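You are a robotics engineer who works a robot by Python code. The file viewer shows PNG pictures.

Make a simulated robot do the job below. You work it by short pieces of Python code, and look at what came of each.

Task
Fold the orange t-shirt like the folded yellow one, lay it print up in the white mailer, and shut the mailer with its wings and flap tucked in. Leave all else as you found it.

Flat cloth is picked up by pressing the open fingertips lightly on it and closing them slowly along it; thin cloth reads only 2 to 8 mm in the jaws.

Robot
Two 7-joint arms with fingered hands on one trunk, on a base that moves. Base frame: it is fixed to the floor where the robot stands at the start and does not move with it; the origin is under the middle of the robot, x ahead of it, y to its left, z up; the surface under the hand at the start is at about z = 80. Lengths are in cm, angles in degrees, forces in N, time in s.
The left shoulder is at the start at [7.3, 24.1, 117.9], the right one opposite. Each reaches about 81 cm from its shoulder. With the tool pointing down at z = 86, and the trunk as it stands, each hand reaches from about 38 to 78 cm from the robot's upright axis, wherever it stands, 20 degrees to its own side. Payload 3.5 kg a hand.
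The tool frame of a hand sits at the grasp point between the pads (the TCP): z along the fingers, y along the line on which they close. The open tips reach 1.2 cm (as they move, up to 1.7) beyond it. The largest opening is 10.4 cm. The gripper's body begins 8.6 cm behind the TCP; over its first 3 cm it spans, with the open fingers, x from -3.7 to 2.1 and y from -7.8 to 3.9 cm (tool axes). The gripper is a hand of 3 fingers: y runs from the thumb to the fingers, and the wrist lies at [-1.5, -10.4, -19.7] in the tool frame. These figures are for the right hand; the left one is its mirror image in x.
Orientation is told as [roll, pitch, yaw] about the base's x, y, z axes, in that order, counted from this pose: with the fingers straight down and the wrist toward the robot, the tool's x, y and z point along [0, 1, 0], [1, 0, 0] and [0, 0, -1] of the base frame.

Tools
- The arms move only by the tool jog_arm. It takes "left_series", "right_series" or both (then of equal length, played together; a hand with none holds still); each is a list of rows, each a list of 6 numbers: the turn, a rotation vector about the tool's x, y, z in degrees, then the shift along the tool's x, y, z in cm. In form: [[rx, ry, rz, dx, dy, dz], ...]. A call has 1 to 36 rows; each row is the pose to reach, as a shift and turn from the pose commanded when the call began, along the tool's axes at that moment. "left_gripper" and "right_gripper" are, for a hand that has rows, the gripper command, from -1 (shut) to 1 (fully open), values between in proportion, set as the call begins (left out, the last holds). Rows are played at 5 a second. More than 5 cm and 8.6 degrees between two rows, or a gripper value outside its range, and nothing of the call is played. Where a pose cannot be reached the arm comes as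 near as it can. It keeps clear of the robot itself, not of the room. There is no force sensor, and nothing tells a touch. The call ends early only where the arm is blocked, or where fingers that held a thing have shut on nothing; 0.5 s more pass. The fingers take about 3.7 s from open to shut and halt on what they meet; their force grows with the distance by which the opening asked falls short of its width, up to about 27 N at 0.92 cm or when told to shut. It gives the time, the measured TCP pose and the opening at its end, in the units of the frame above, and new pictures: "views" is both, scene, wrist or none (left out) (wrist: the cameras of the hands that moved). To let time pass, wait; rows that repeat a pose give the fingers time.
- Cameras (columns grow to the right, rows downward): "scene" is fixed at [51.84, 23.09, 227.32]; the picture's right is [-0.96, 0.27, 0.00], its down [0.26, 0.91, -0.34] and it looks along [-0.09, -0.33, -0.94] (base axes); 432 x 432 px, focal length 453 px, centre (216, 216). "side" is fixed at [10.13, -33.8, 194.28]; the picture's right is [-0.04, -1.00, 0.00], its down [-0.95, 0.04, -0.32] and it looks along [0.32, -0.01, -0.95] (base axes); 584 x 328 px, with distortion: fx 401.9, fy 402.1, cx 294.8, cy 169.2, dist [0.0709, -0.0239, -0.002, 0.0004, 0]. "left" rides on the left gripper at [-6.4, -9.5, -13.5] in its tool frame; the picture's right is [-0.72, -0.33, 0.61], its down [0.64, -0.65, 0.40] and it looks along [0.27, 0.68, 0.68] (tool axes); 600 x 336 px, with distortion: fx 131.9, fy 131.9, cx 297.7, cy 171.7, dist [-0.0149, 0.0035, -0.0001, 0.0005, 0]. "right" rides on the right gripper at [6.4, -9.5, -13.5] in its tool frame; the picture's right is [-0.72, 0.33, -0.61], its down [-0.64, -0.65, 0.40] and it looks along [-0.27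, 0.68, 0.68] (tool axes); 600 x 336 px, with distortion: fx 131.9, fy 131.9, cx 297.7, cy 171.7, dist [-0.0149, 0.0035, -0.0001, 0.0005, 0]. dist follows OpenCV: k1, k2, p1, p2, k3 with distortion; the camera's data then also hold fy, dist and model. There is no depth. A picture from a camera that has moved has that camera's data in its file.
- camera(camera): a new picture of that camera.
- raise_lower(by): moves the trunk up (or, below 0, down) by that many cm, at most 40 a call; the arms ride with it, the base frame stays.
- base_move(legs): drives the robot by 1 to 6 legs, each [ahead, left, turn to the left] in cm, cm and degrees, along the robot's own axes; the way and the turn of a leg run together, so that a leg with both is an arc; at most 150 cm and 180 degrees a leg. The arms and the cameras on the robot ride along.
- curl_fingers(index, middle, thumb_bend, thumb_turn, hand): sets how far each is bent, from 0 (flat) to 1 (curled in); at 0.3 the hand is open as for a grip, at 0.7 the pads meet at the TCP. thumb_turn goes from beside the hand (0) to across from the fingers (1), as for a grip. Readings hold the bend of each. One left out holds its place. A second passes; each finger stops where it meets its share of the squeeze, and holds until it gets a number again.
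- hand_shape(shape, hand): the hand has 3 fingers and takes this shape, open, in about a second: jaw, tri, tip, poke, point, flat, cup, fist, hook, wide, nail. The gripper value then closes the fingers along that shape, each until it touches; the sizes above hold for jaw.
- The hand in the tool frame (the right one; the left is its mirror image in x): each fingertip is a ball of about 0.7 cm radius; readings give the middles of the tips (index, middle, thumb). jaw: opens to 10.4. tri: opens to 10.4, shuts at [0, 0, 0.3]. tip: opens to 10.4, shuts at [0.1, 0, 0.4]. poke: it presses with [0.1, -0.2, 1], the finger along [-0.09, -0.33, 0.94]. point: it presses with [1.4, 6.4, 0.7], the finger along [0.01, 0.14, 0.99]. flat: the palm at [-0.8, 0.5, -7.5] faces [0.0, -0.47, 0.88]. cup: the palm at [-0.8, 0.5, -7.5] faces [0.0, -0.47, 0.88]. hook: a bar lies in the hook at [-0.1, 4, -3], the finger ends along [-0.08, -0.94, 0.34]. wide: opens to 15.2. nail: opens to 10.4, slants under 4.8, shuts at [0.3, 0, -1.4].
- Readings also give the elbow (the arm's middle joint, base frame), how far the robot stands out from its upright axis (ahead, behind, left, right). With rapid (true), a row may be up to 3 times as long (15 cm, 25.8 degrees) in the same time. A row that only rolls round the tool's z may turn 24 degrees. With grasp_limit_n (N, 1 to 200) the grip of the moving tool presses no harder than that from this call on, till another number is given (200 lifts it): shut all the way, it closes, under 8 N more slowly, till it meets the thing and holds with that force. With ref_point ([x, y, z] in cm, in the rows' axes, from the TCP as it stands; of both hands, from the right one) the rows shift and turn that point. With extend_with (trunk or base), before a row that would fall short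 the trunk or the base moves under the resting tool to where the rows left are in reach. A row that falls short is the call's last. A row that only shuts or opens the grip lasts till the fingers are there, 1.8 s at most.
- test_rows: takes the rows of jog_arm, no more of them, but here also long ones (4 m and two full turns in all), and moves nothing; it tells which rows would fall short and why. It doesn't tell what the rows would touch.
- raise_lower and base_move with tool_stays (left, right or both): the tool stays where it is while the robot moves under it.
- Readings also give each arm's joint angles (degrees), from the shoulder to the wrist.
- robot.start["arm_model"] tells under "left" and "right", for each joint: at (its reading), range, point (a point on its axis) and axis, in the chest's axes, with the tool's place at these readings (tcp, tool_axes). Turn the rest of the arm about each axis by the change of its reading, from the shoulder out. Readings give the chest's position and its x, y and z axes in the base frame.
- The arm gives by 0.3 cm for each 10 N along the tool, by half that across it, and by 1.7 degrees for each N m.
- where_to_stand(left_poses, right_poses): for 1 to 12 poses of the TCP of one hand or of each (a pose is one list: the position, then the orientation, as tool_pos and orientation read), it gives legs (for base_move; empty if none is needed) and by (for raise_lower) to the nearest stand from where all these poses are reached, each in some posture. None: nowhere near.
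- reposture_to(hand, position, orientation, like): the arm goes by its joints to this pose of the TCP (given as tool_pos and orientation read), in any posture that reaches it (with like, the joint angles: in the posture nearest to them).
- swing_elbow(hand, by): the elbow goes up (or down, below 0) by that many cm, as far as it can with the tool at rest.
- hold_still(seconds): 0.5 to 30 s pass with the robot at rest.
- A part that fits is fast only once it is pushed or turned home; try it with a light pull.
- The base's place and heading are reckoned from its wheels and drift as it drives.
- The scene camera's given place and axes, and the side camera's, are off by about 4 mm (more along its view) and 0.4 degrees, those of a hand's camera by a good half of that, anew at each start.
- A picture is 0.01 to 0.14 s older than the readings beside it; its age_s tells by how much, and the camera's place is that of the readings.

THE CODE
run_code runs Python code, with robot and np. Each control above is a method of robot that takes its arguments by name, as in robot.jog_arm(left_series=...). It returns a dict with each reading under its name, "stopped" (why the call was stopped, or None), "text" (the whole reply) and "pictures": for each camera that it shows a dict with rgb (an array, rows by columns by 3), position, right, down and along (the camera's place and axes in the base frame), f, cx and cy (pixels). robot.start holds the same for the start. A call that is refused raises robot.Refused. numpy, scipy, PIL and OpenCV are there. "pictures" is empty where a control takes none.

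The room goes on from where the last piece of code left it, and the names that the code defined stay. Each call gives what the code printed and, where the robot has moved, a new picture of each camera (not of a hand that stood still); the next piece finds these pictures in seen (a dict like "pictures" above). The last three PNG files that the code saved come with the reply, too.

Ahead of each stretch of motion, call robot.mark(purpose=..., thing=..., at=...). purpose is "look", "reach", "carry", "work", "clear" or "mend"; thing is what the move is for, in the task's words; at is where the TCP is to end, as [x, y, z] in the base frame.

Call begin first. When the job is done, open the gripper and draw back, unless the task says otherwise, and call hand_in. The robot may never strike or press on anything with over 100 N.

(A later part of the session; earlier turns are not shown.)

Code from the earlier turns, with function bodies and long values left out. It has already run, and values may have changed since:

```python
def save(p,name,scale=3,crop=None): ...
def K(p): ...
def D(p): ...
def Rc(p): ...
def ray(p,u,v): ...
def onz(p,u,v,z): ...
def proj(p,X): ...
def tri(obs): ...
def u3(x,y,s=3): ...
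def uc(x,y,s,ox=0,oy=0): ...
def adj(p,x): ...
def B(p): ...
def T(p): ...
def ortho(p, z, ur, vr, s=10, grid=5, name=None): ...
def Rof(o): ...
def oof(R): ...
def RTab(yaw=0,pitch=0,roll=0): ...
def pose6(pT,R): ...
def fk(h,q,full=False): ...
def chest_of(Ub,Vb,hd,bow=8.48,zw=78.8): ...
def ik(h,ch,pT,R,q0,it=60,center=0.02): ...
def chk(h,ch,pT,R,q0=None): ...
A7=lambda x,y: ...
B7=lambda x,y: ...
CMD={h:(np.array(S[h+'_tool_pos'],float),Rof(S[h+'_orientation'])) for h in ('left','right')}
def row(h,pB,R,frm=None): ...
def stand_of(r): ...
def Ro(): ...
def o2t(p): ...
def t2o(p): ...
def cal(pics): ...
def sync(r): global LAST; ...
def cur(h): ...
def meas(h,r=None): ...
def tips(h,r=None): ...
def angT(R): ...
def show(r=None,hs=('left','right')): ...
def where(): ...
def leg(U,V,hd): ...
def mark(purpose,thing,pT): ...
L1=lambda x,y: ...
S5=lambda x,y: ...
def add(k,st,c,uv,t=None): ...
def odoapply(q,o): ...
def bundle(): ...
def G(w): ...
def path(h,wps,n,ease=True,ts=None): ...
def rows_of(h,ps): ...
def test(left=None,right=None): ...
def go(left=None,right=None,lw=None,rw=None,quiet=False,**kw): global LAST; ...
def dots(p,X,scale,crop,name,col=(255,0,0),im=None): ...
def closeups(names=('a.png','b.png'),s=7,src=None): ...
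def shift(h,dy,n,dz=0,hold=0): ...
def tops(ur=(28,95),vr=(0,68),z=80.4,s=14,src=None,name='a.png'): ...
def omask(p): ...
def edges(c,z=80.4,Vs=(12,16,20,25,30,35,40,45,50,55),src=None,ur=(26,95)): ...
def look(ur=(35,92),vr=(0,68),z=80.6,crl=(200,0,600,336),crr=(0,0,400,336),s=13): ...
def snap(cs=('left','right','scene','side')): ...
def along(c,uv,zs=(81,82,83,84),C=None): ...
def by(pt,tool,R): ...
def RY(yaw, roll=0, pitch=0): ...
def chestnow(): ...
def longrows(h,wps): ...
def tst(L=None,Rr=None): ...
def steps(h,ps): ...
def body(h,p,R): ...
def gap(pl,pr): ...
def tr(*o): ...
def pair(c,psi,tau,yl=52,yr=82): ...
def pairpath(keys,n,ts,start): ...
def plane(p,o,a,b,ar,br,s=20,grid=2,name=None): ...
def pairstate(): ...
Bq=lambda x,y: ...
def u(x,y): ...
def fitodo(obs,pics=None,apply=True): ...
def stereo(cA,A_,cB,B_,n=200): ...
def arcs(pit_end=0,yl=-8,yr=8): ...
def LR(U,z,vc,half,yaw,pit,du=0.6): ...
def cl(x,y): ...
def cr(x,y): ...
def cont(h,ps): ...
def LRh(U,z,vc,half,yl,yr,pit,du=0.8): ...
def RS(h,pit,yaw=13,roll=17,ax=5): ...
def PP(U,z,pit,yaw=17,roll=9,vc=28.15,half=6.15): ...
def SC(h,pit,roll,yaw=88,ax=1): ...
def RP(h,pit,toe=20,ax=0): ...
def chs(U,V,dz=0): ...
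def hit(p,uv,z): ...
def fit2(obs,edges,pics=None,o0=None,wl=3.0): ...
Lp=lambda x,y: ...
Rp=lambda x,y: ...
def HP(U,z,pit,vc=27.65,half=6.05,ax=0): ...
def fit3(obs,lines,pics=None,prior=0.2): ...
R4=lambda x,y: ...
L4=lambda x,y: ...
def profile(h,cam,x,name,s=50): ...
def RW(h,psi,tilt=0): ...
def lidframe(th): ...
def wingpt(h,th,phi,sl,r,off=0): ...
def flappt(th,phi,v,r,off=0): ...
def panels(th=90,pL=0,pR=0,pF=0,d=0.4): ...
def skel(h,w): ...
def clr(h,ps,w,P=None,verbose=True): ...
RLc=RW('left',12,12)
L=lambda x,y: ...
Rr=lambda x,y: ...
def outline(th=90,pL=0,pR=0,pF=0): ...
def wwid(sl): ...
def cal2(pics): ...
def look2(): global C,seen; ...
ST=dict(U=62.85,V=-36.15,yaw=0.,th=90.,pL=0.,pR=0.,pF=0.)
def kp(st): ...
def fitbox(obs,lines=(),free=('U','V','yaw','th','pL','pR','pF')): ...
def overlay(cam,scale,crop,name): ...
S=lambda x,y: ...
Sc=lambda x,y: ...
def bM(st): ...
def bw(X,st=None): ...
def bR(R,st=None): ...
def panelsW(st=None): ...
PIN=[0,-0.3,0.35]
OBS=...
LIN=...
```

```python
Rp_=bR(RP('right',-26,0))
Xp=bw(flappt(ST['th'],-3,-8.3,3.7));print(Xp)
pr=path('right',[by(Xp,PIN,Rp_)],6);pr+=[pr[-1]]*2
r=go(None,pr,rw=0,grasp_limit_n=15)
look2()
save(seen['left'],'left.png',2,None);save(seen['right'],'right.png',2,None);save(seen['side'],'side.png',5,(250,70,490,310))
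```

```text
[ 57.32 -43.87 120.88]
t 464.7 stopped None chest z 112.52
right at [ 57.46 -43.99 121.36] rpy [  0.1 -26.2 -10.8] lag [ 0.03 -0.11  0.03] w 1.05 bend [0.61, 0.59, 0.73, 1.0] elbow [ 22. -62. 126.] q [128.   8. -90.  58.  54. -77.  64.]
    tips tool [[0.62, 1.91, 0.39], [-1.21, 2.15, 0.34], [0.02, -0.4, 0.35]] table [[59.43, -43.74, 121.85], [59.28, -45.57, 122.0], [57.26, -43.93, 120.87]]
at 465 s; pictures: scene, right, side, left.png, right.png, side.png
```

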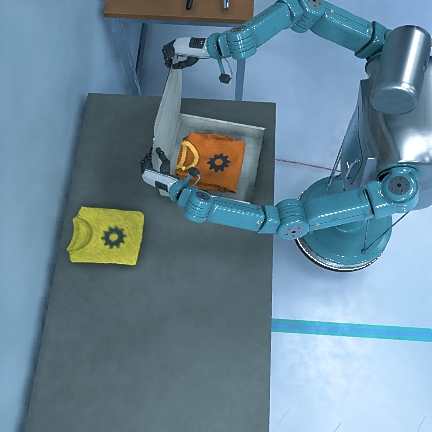

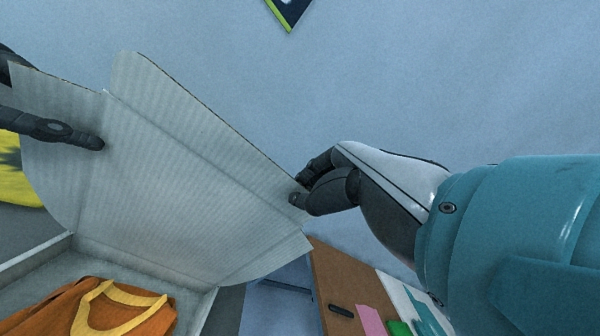

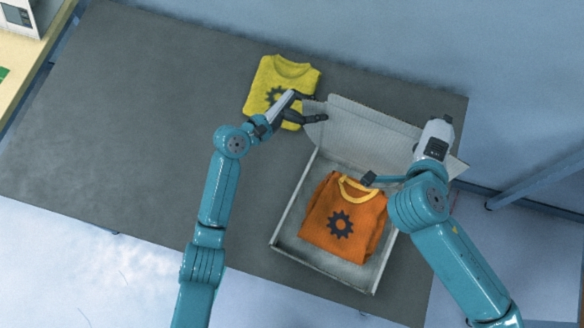

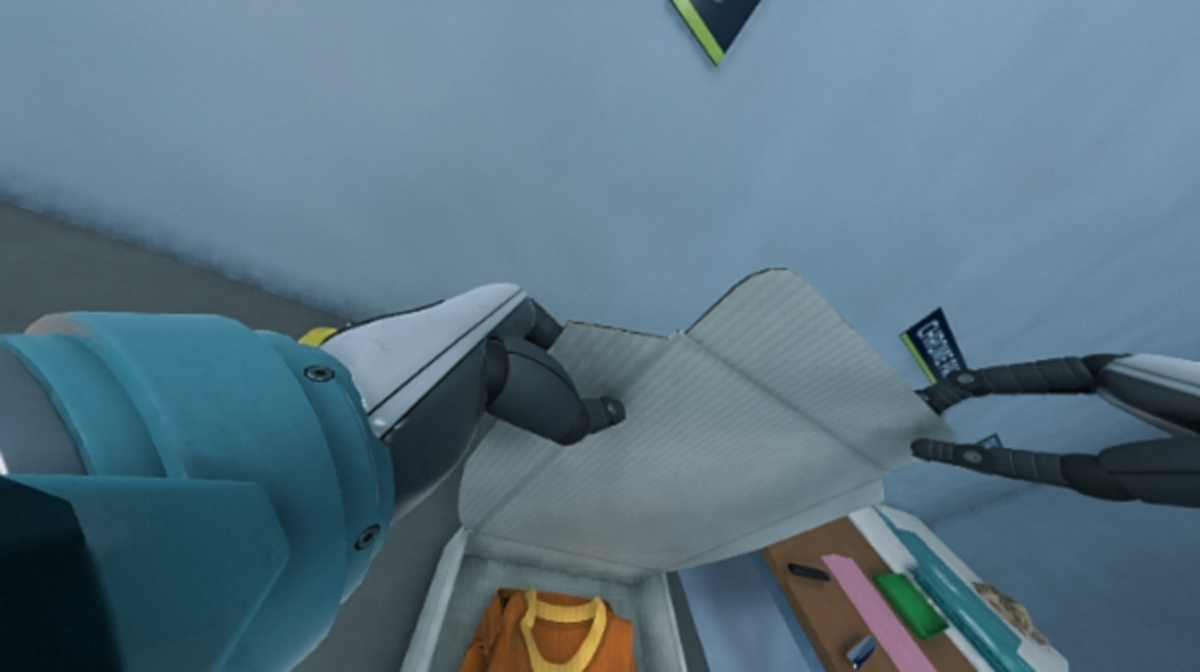

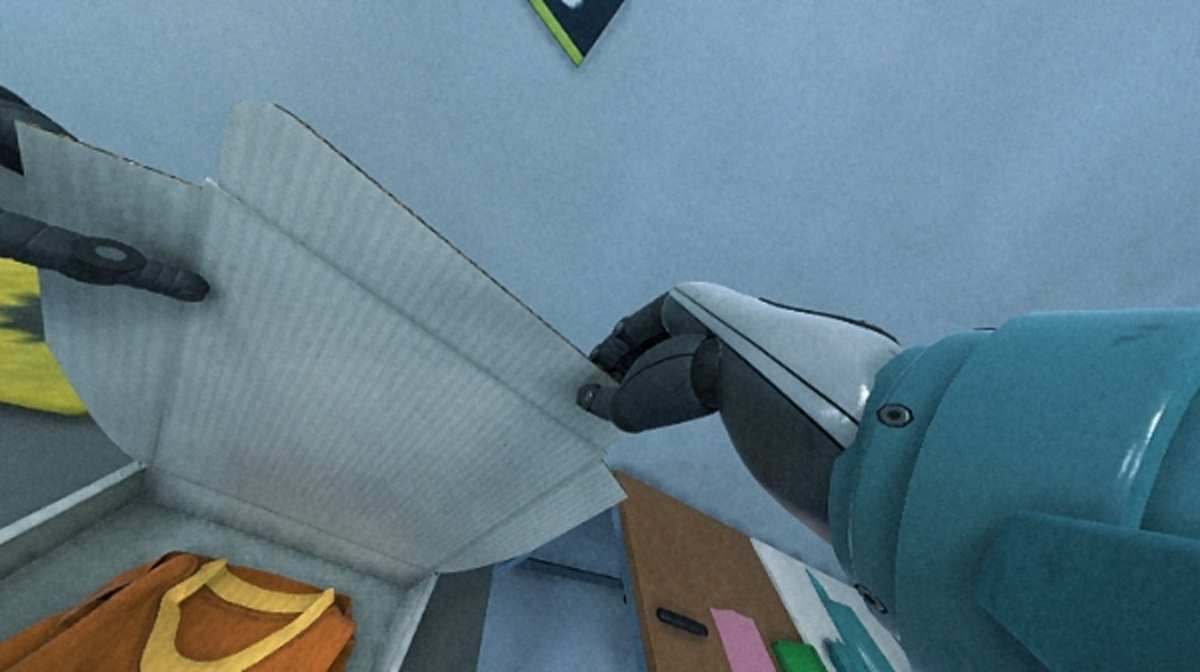

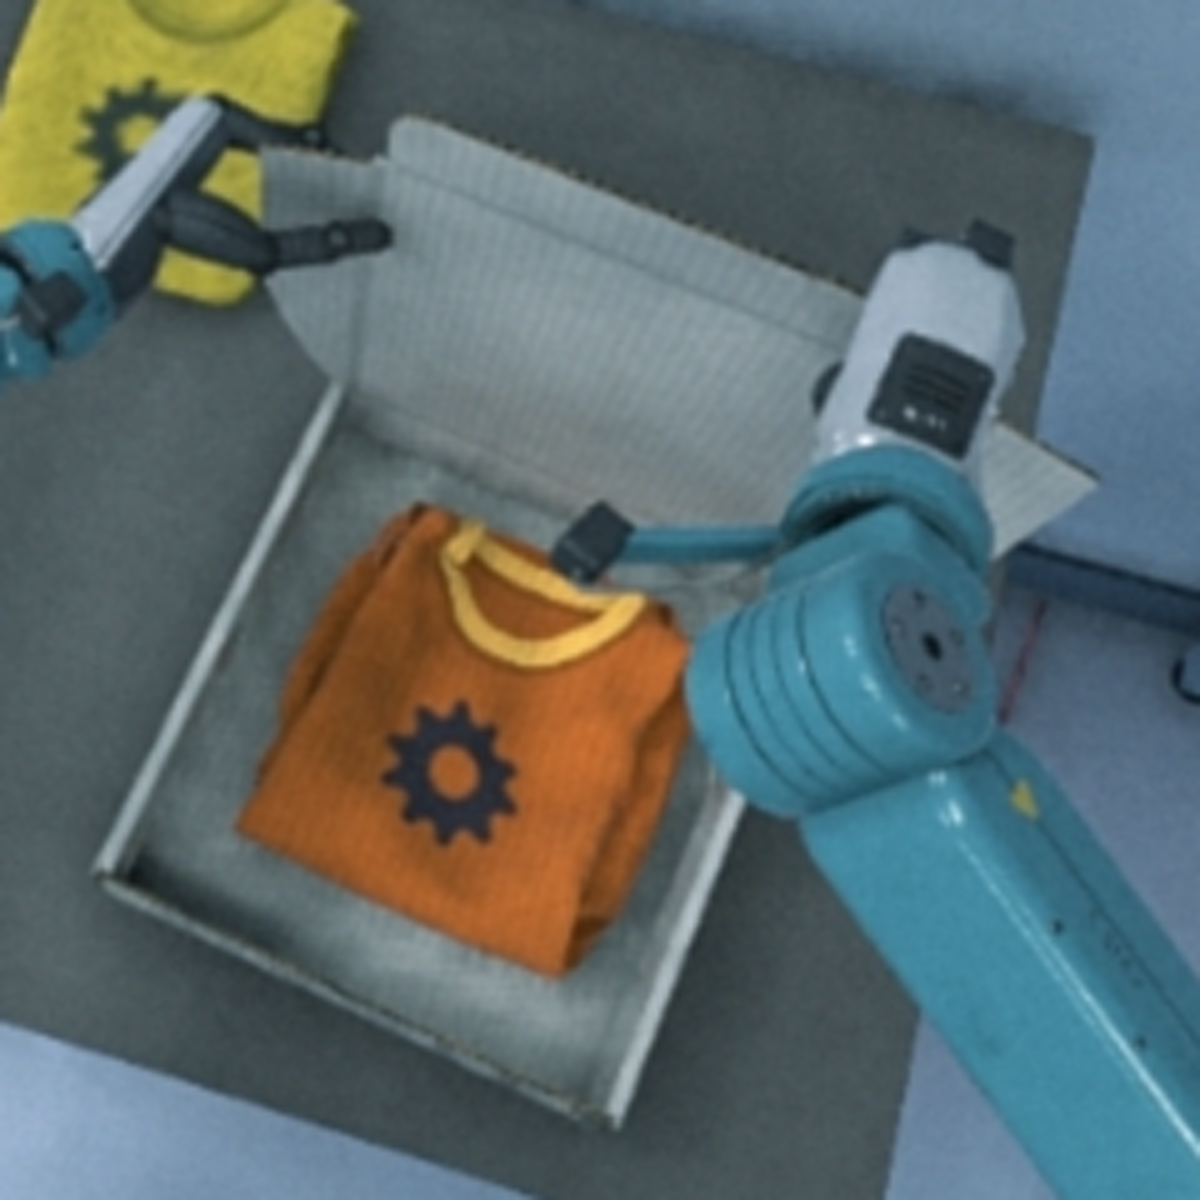

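```python
Rq_=RP('right',-24,0)
pr=path('right',[by([62.85,-44.3,121.2],[0,0.7,0.35],Rq_)],8)
pl=path('left',[([63.0,-22.3,110.95],RLc)],8)
r=go(pl,pr)
look2()
save(seen['left'],'left.png',2,None);save(seen['right'],'right.png',2,None);save(seen['side'],'side.png',5,(250,70,490,310))
```

```text
t 467.4 stopped None chest z 112.52
left at [ 62.87 -22.34 110.92] rpy [-77.8   0.3  11.8] lag [-0.13 -0.04 -0.03] w 0.0 bend [0.7, 0.71, 0.66, 1.0] elbow [ 22.  -7. 104.] q [ 81.  12. -12.  48.  71. -54.  35.]
    tips tool [[-0.59, 0.33, 0.39], [1.1, 0.18, 0.25], [-0.13, -1.24, 0.12]] table [[63.3, -22.77, 111.41], [63.04, -22.31, 109.79], [61.69, -22.73, 111.03]]
right at [ 62.09 -44.42 121.28] rpy [  0.  -23.9   0. ] lag [ 0.02 -0.12  0.04] w 1.02 bend [0.65, 0.63, 0.72, 1.0] elbow [ 22. -59. 124.] q [124.   2. -84.  36.  62. -63.  39.]
    tips tool [[0.59, 1.5, 0.32], [-1.14, 1.68, 0.28], [-0.01, 0.26, 0.04]] table [[63.59, -43.83, 121.6], [63.74, -45.56, 121.7], [62.34, -44.43, 121.35]]
at 467 s; pictures: scene, right, side, left.png, right.png, side.png
```

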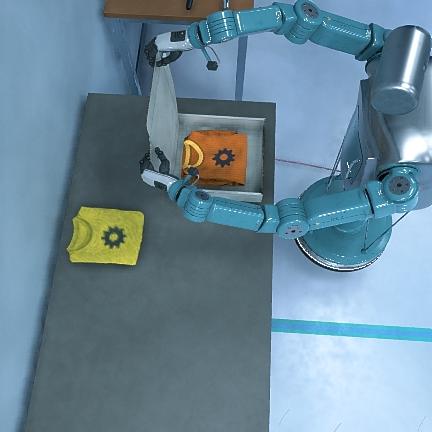

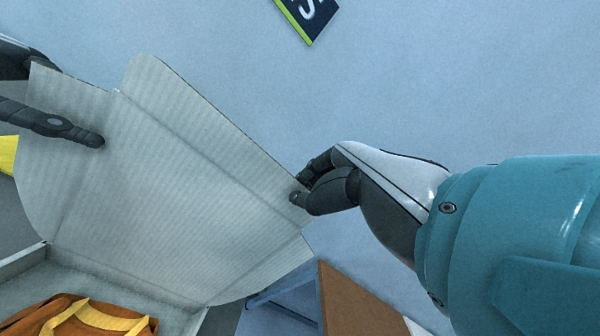

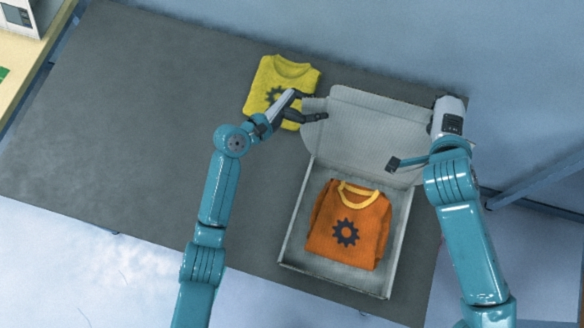

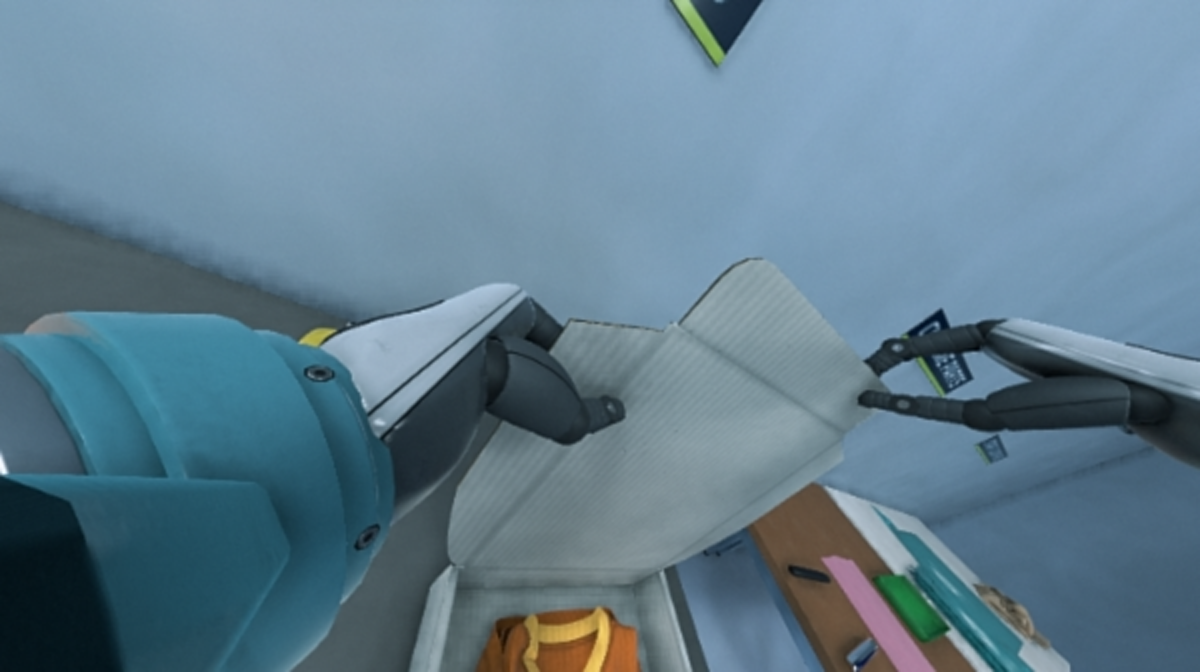

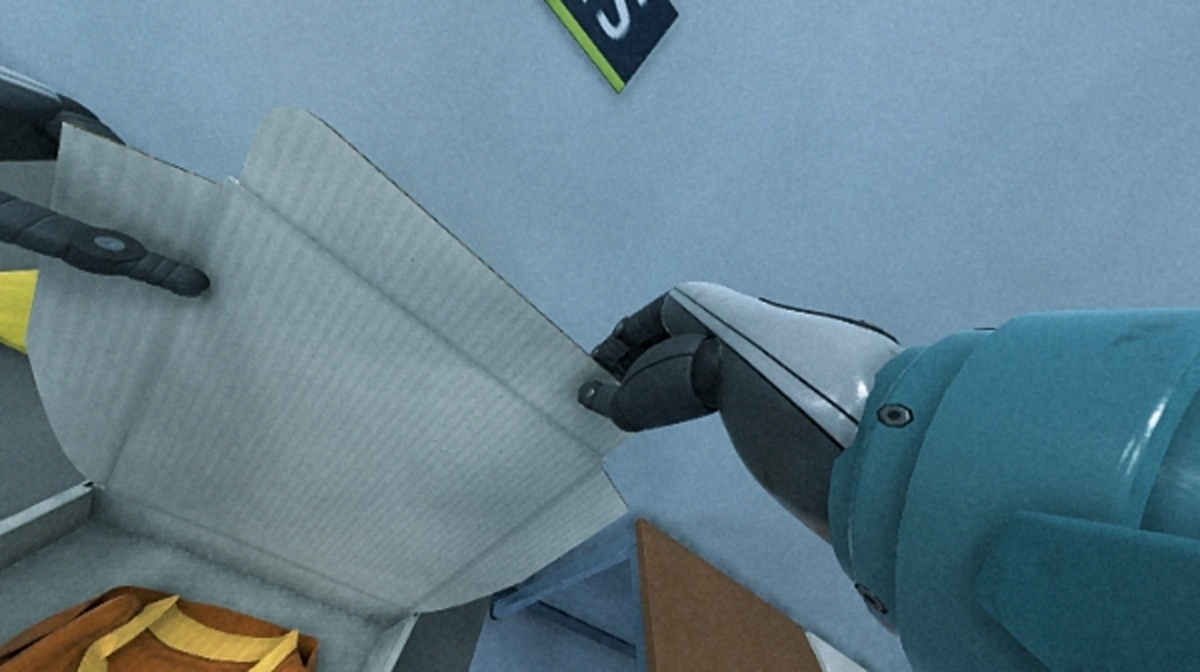

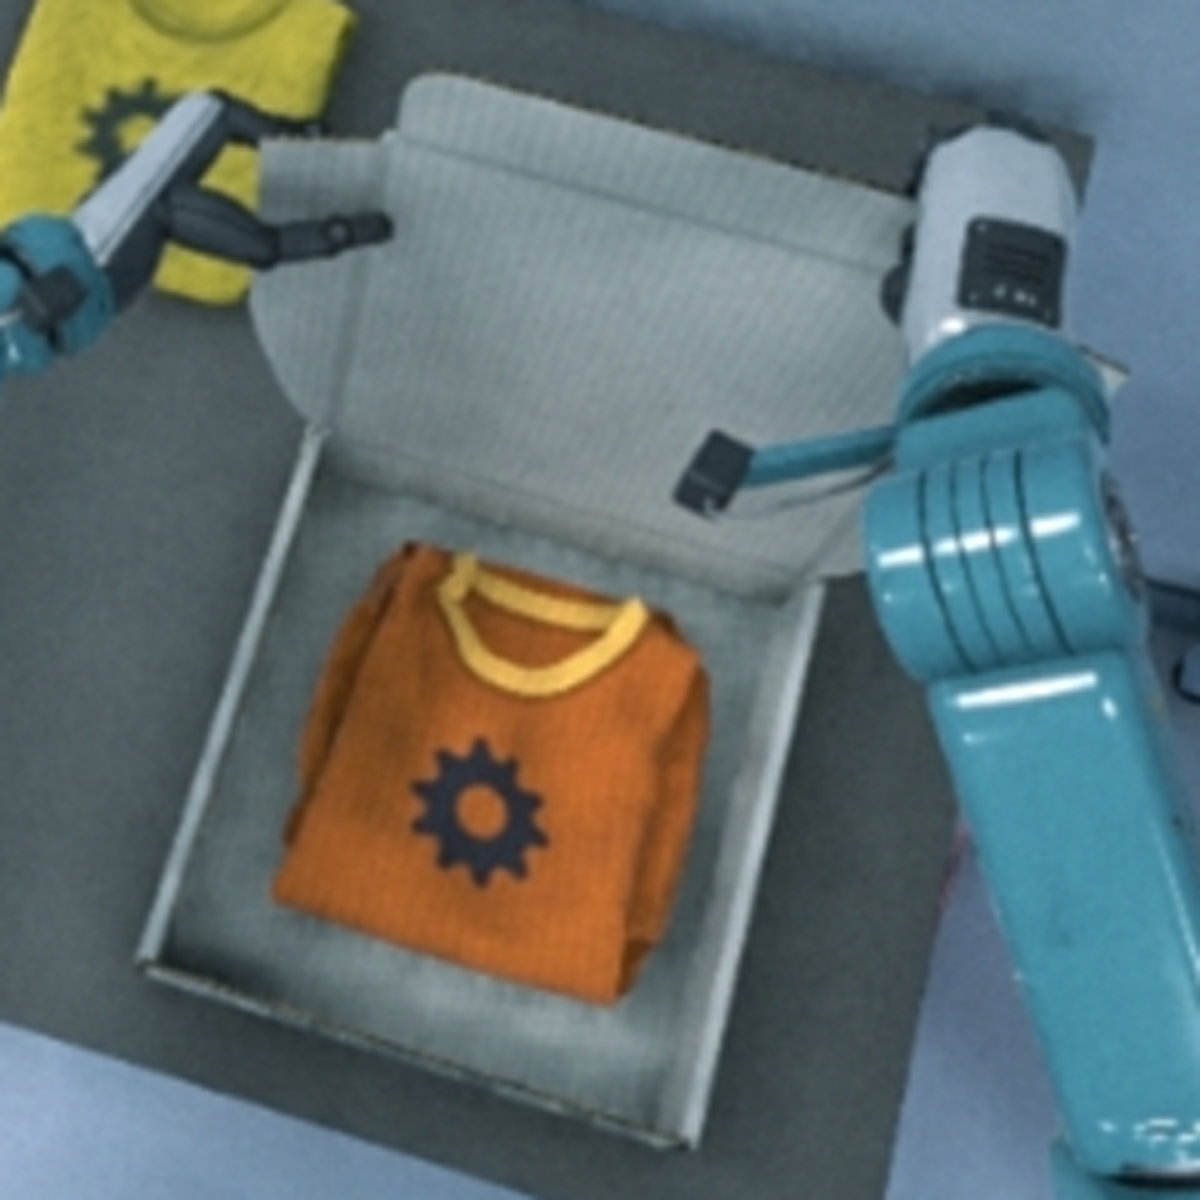

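```python
ST.update(U=60,yaw=0,th=95)
OBS=[('bfl',S(136,966)),('bfr',S(697,1150)),('hL',S(312,430)),('hR',S(816,580)),('hL',L(449,566)),('hR',L(669,567)),('hL',Rr(86,482)),('hR',Rr(415,614)),
 ('wL',L(569,319)),('wL',Rr(62,122)),('wL',S(259,140)),('wR',Rr(629,511)),('wR',L(843,460)),('wR',S(1131,375)),('nL',L(673,324)),('nL',Rr(230,178)),('nL',S(390,132))]
LIN=[(('fL','fR'),L(800,292)),(('fL','fR'),L(850,345)),(('fL','fR'),Rr(380,168)),(('fL','fR'),Rr(560,325)),(('fL','fR'),S(700,138))]
fitbox(OBS,LIN,free=('U','V','yaw','th','pL','pR','pF'))
for r_ in(0,3.9,5.6):
    X=bw(flappt(ST['th'],ST['pF'],-8.3,r_));p,R=cur('right');print(r_,X.round(2),(R.T@B(X-p)).round(2))
save(seen['left'],'left.png',10,(400,140,540,240));save(seen['right'],'right.png',10,(260,130,380,240))
r=robot.camera(camera='side');print([ (k,r[k]) for k in r if 'right' in k and k!='pictures'])
```

```text
{'U': 60.52, 'V': -35.97, 'yaw': -0.48, 'th': 94.53, 'pL': 4.6, 'pR': 0.96, 'pF': -1.85, 'dz': 0.0, 'pitch': 0.0, 'roll': 0.0} res [ 0.4 -0.  -0.4  0.4  1.3  1.1  0.9  0.9  2.5  1.2 -3.3  1.5  4.1  0.5  0.4 -0.8 -2.2 -0.6 -0.2  1.  -0.5  0.6 -1.1 -1.4  0.8 -0.1 -0.3  0.7 -0.9 -1.4 -0.2
  0.8 -1.   0.8 -0.9 -1.1 -2.8 -2.5  0.2]
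0 [ 62.89 -44.29 117.3 ] [ 0.01 -0.85  3.93]
3.9 [ 63.33 -44.29 121.18] [0.01 1.13 0.56]
5.6 [ 63.51 -44.29 122.87] [ 0.01  1.99 -0.9 ]
[]
at 467 s; pictures: left.png, right.png
```

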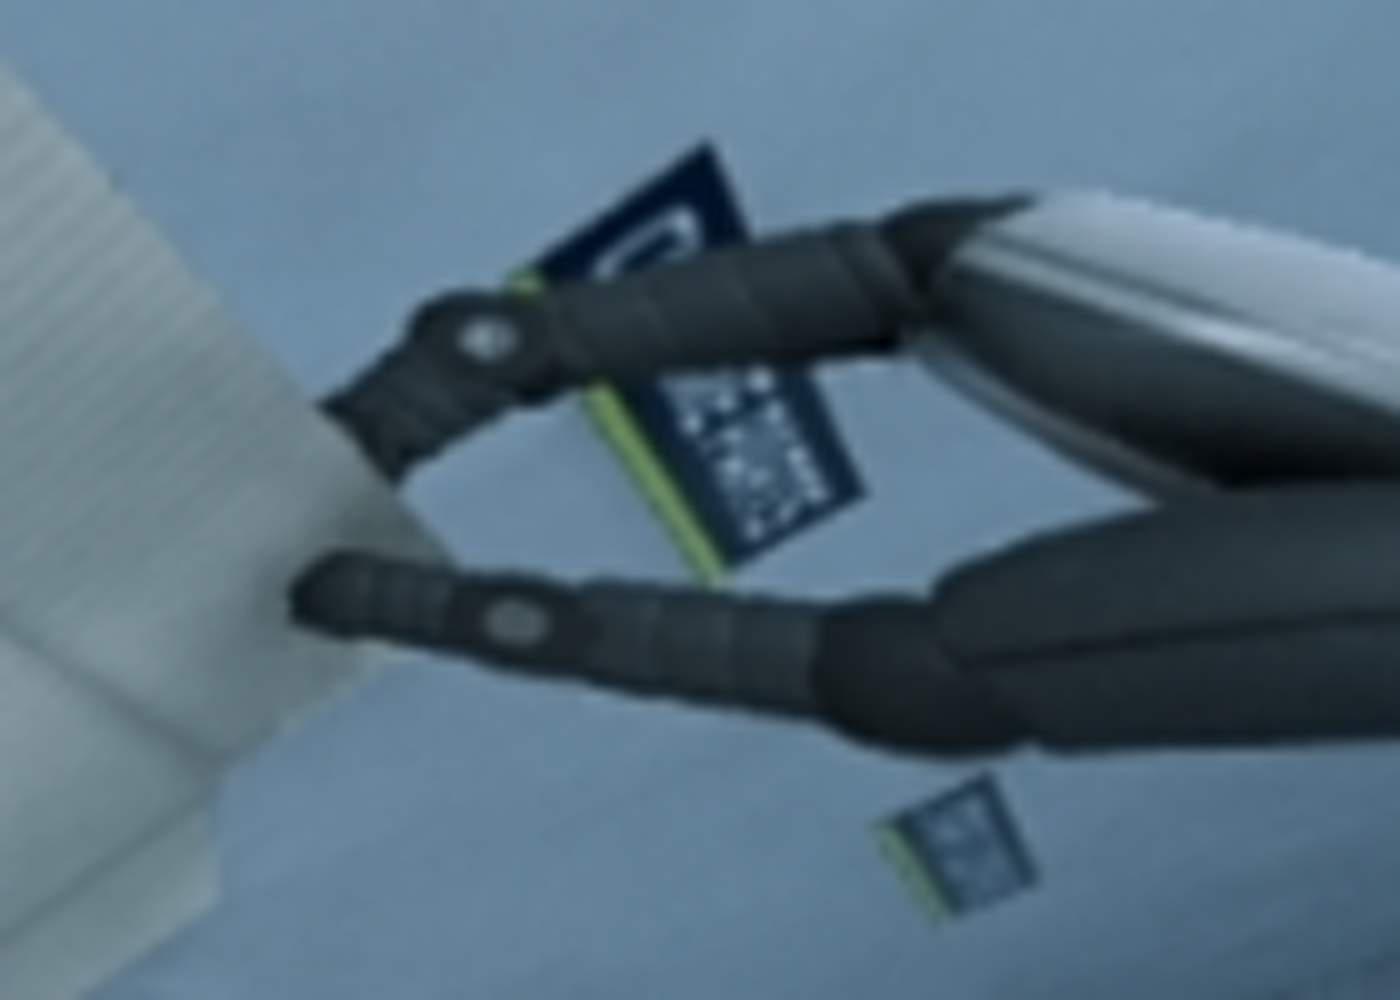

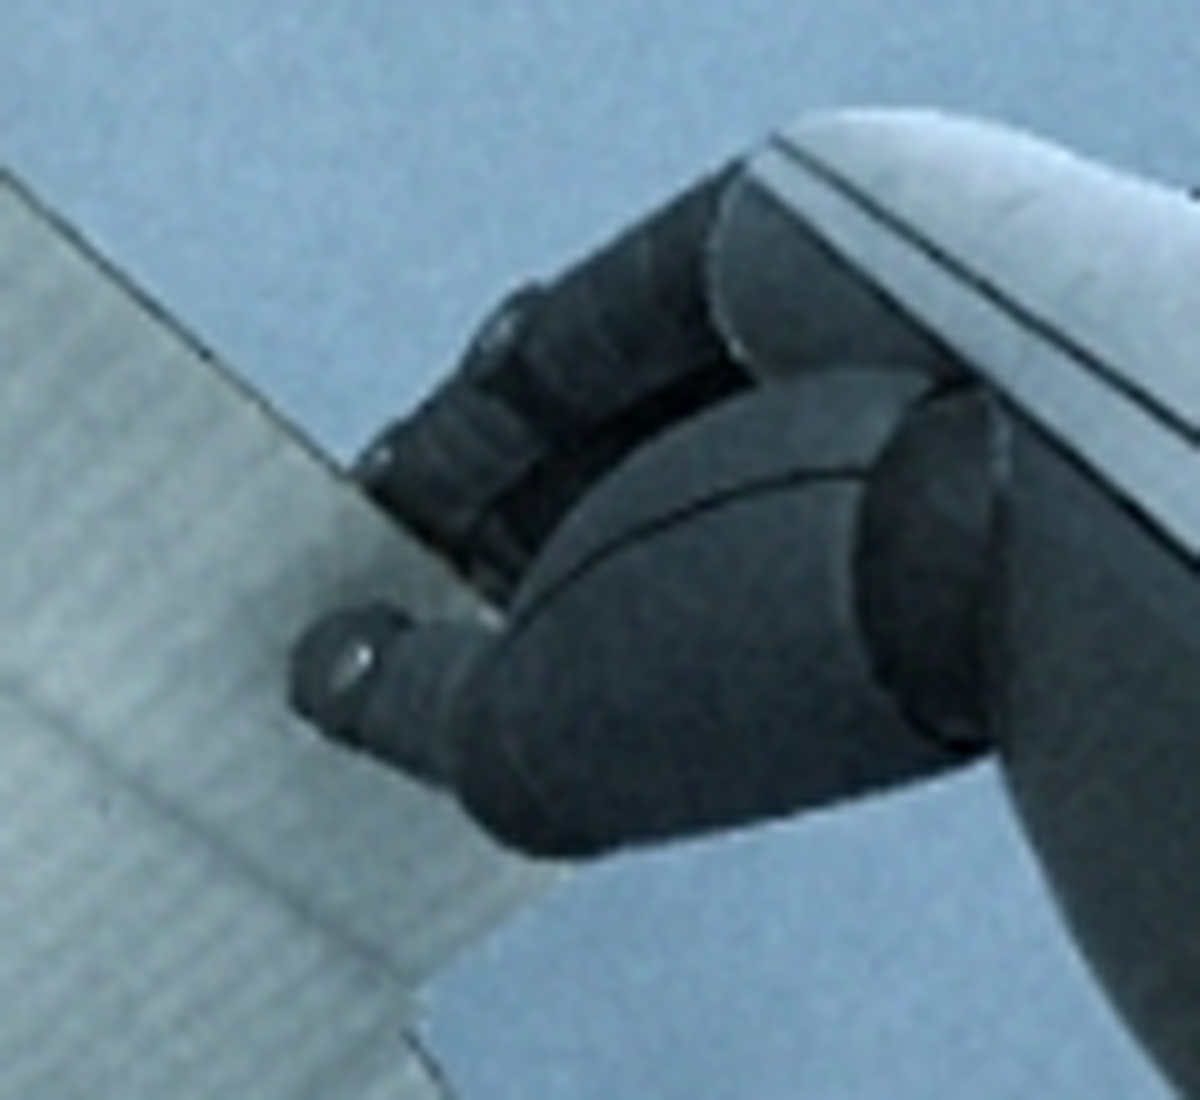

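```python
mark('work','front flap of the mailer',[60,-44.3,114.5])
r=robot.curl_fingers(index=0.8,middle=0.8,hand='right');LAST=r;show(r);print(r['text'][:600])
look2()
save(seen['left'],'left.png',10,(400,140,540,240));save(seen['right'],'right.png',2,None)
```

```text
t 468.4 stopped None chest z 112.52
left at [ 62.87 -22.36 110.93] rpy [-77.8   0.2  11.8] lag [-0.13 -0.06 -0.02] w 0.0 bend [0.7, 0.71, 0.67, 1.0] elbow [ 22.  -7. 104.] q [ 81.  12. -12.  48.  71. -54.  35.]
    tips tool [[-0.59, 0.33, 0.39], [1.11, 0.26, 0.29], [-0.03, -1.12, 0.2]] table [[63.3, -22.79, 111.42], [63.13, -22.36, 109.78], [61.81, -22.79, 110.92]]
right at [ 62.08 -44.43 121.28] rpy [ -0.  -23.9   0.1] lag [ 0.01 -0.13  0.04] w 0.06 bend [0.61, 0.64, 0.71, 1.0] elbow [ 22. -59. 124.] q [124.   3. -84.  36.  62. -63.  39.]
    tips tool [[0.59, 1.73, 0.47], [-1.08, 1.63, 0.32], [-0.01, 0.26, 0.04]] table [[63.85, -43.83, 121.55], [63.7, -45.5, 121.65], [62.33, -44.44, 121.35]]
time: 468.4
left_tool_pos: [52.85, -40.33, 110.93]
left_orientation: [-77.8, 0.2, -7.0]
left_gripper_width: 0.0
left_shape: jaw
left_bend: [0.7, 0.71, 0.67, 1.0]
left_fingertips: [[-0.59, 0.33, 0.39], [1.11, 0.26, 0.29], [-0.03, -1.12, 0.2]]
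left_joint angles: [80.8, 12.4, -11.6, 47.5, 71.2, -53.8, 34.6]
left_elbow: [19.5, -12.4, 104.2]
right_tool_pos: [44.98, -60.96, 121.28]
right_orientation: [0.0, -23.9, -18.7]
right_gripper_width: 0.06
right_shape: fingers
right_bend: [0.61, 0.64, 0.71, 1.0]
right_fingertips: [[0.59, 1.73, 0.47], [-1.08, 1.63, 0.32], [-0.01, 0.26, 0.04]]
right_joint angles
at 469 s; pictures: scene, right, side, left.png, right.png
```

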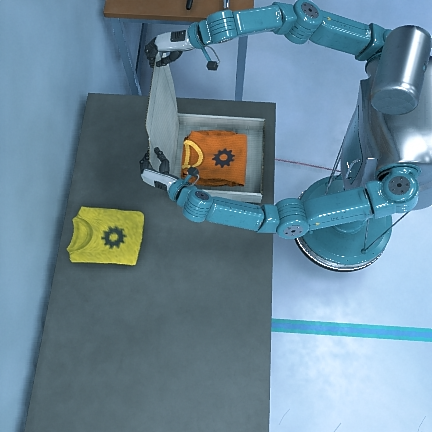

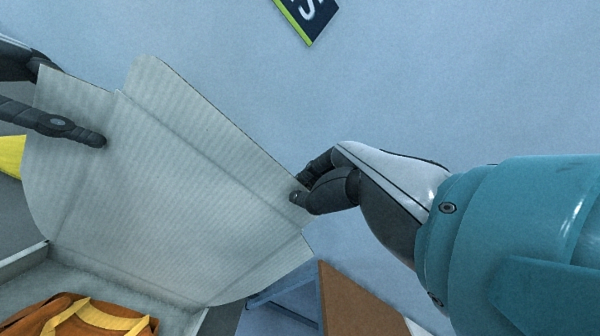

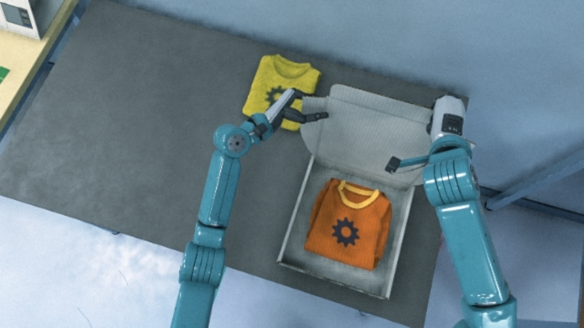

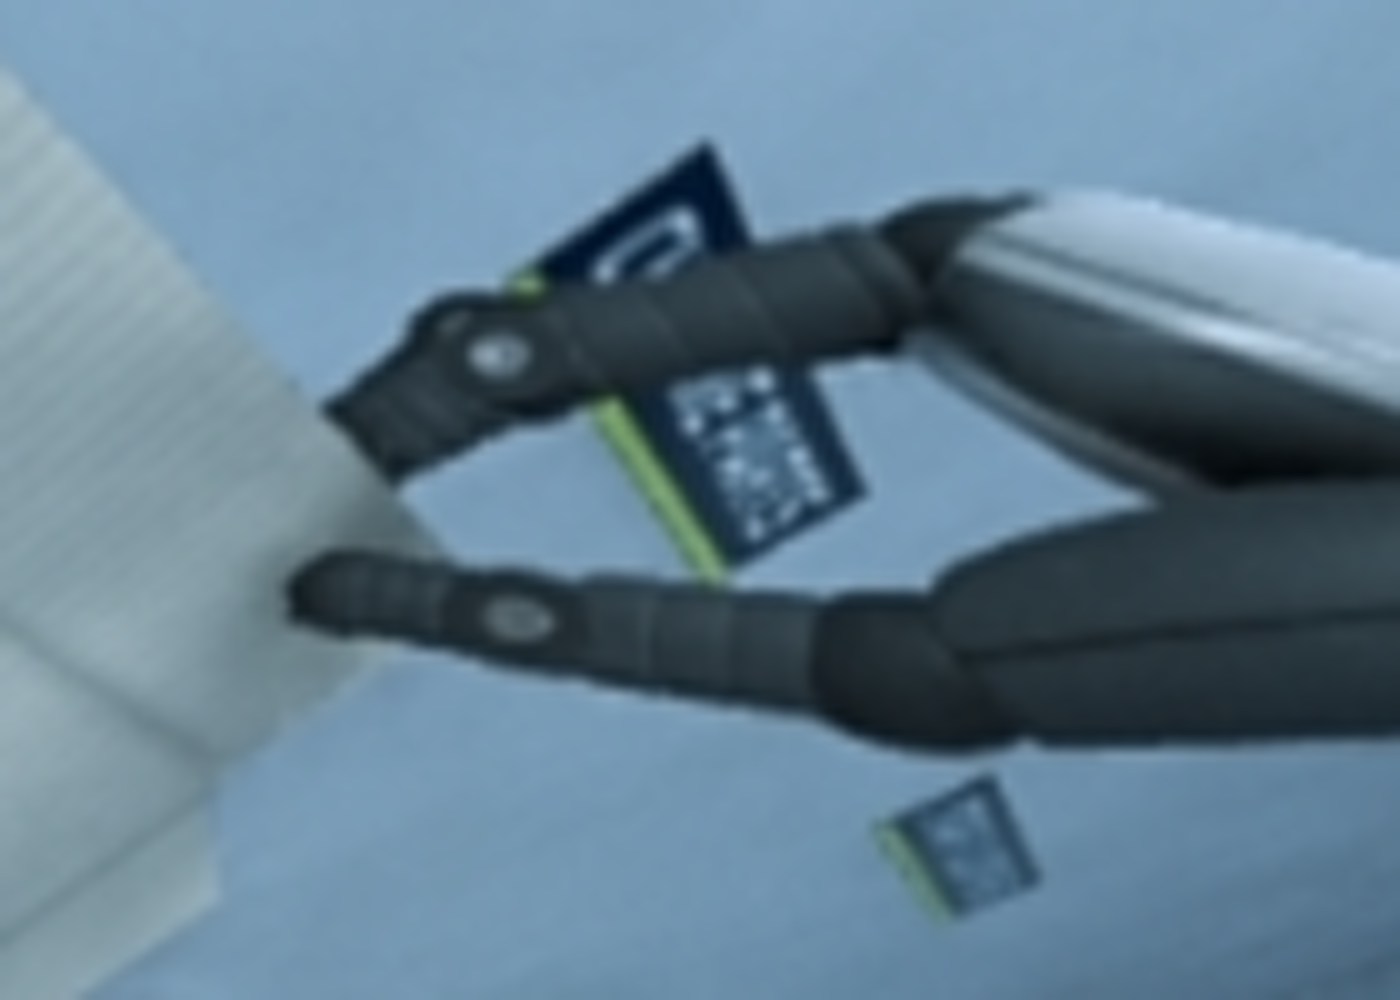

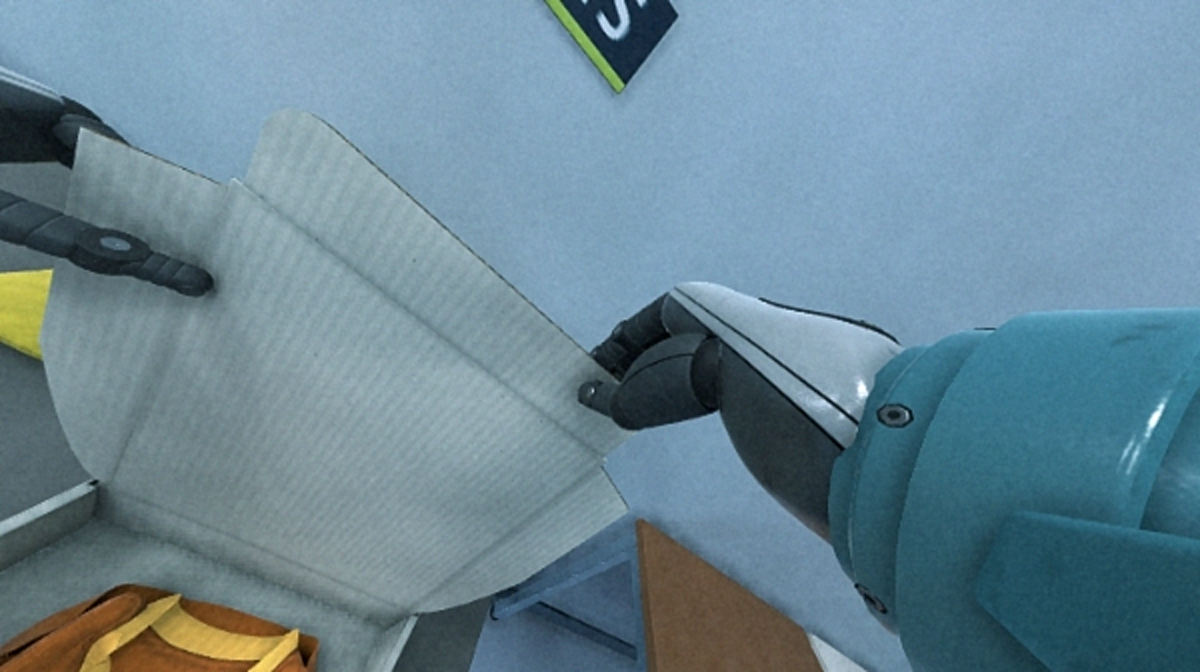

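```python
PIN=[0,0.95,0.25]
p,R=cur('right');P0=p+T(R@np.array(PIN));print(P0)
CR=np.array([62.85,P0[1],117.3]);rr=np.linalg.norm(P0-CR);print(rr)
def fp(pa,pit): a=np.radians(pa);return by(CR+rr*np.array([-np.sin(a),0,np.cos(a)]),PIN,RP('right',pit,0))
W=[fp(9,-40),fp(25,-55),fp(44,-69),fp(62,-80)]
pr=path('right',W,12);print(steps('right',pr))
sv=dict(CMD);cont('right',pr);p2=path('right',[fp(82,-91),fp(105,-103),fp(133,-115)],9);CMD.update(sv)
print(gap([cur('left')]*21,pr+p2))
if test(None,pr+p2):
    r=go(None,pr)
    look2()
    save(seen['left'],'left.png',2,None);save(seen['right'],'right.png',2,None);save(seen['side'],'side.png',5,(250,70,490,310))
```

```text
[ 63.04 -44.3  121.39]
4.097340834121458
(np.float64(0.53), np.float64(5.8))
[21.4 21.4 21.4 21.2 20.6 20.1 19.6 19.2 18.8 18.5 18.3 18.2 18.1 18.  17.8 17.7 17.7 17.7 17.8 17.9 18. ]
['every row is in reach']
t 471.5 stopped None chest z 112.41
right at [ 58.57 -44.3  118.85] rpy [  1.1 -80.6  -0.8] lag [-0.25 -0.    0.52] w 0.27 bend [0.58, 0.62, 0.72, 1.0] elbow [ 24. -70. 115.] q [ 109.   23. -101.   89.  -25.  -73.  109.]
    tips tool [[0.7, 1.99, 0.66], [-1.02, 1.79, 0.31], [0.1, 0.51, -0.16]] table [[59.54, -43.6, 120.71], [59.17, -45.32, 120.56], [58.49, -44.2, 119.38]]
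at 472 s; pictures: scene, right, side, left.png, right.png, side.png
```

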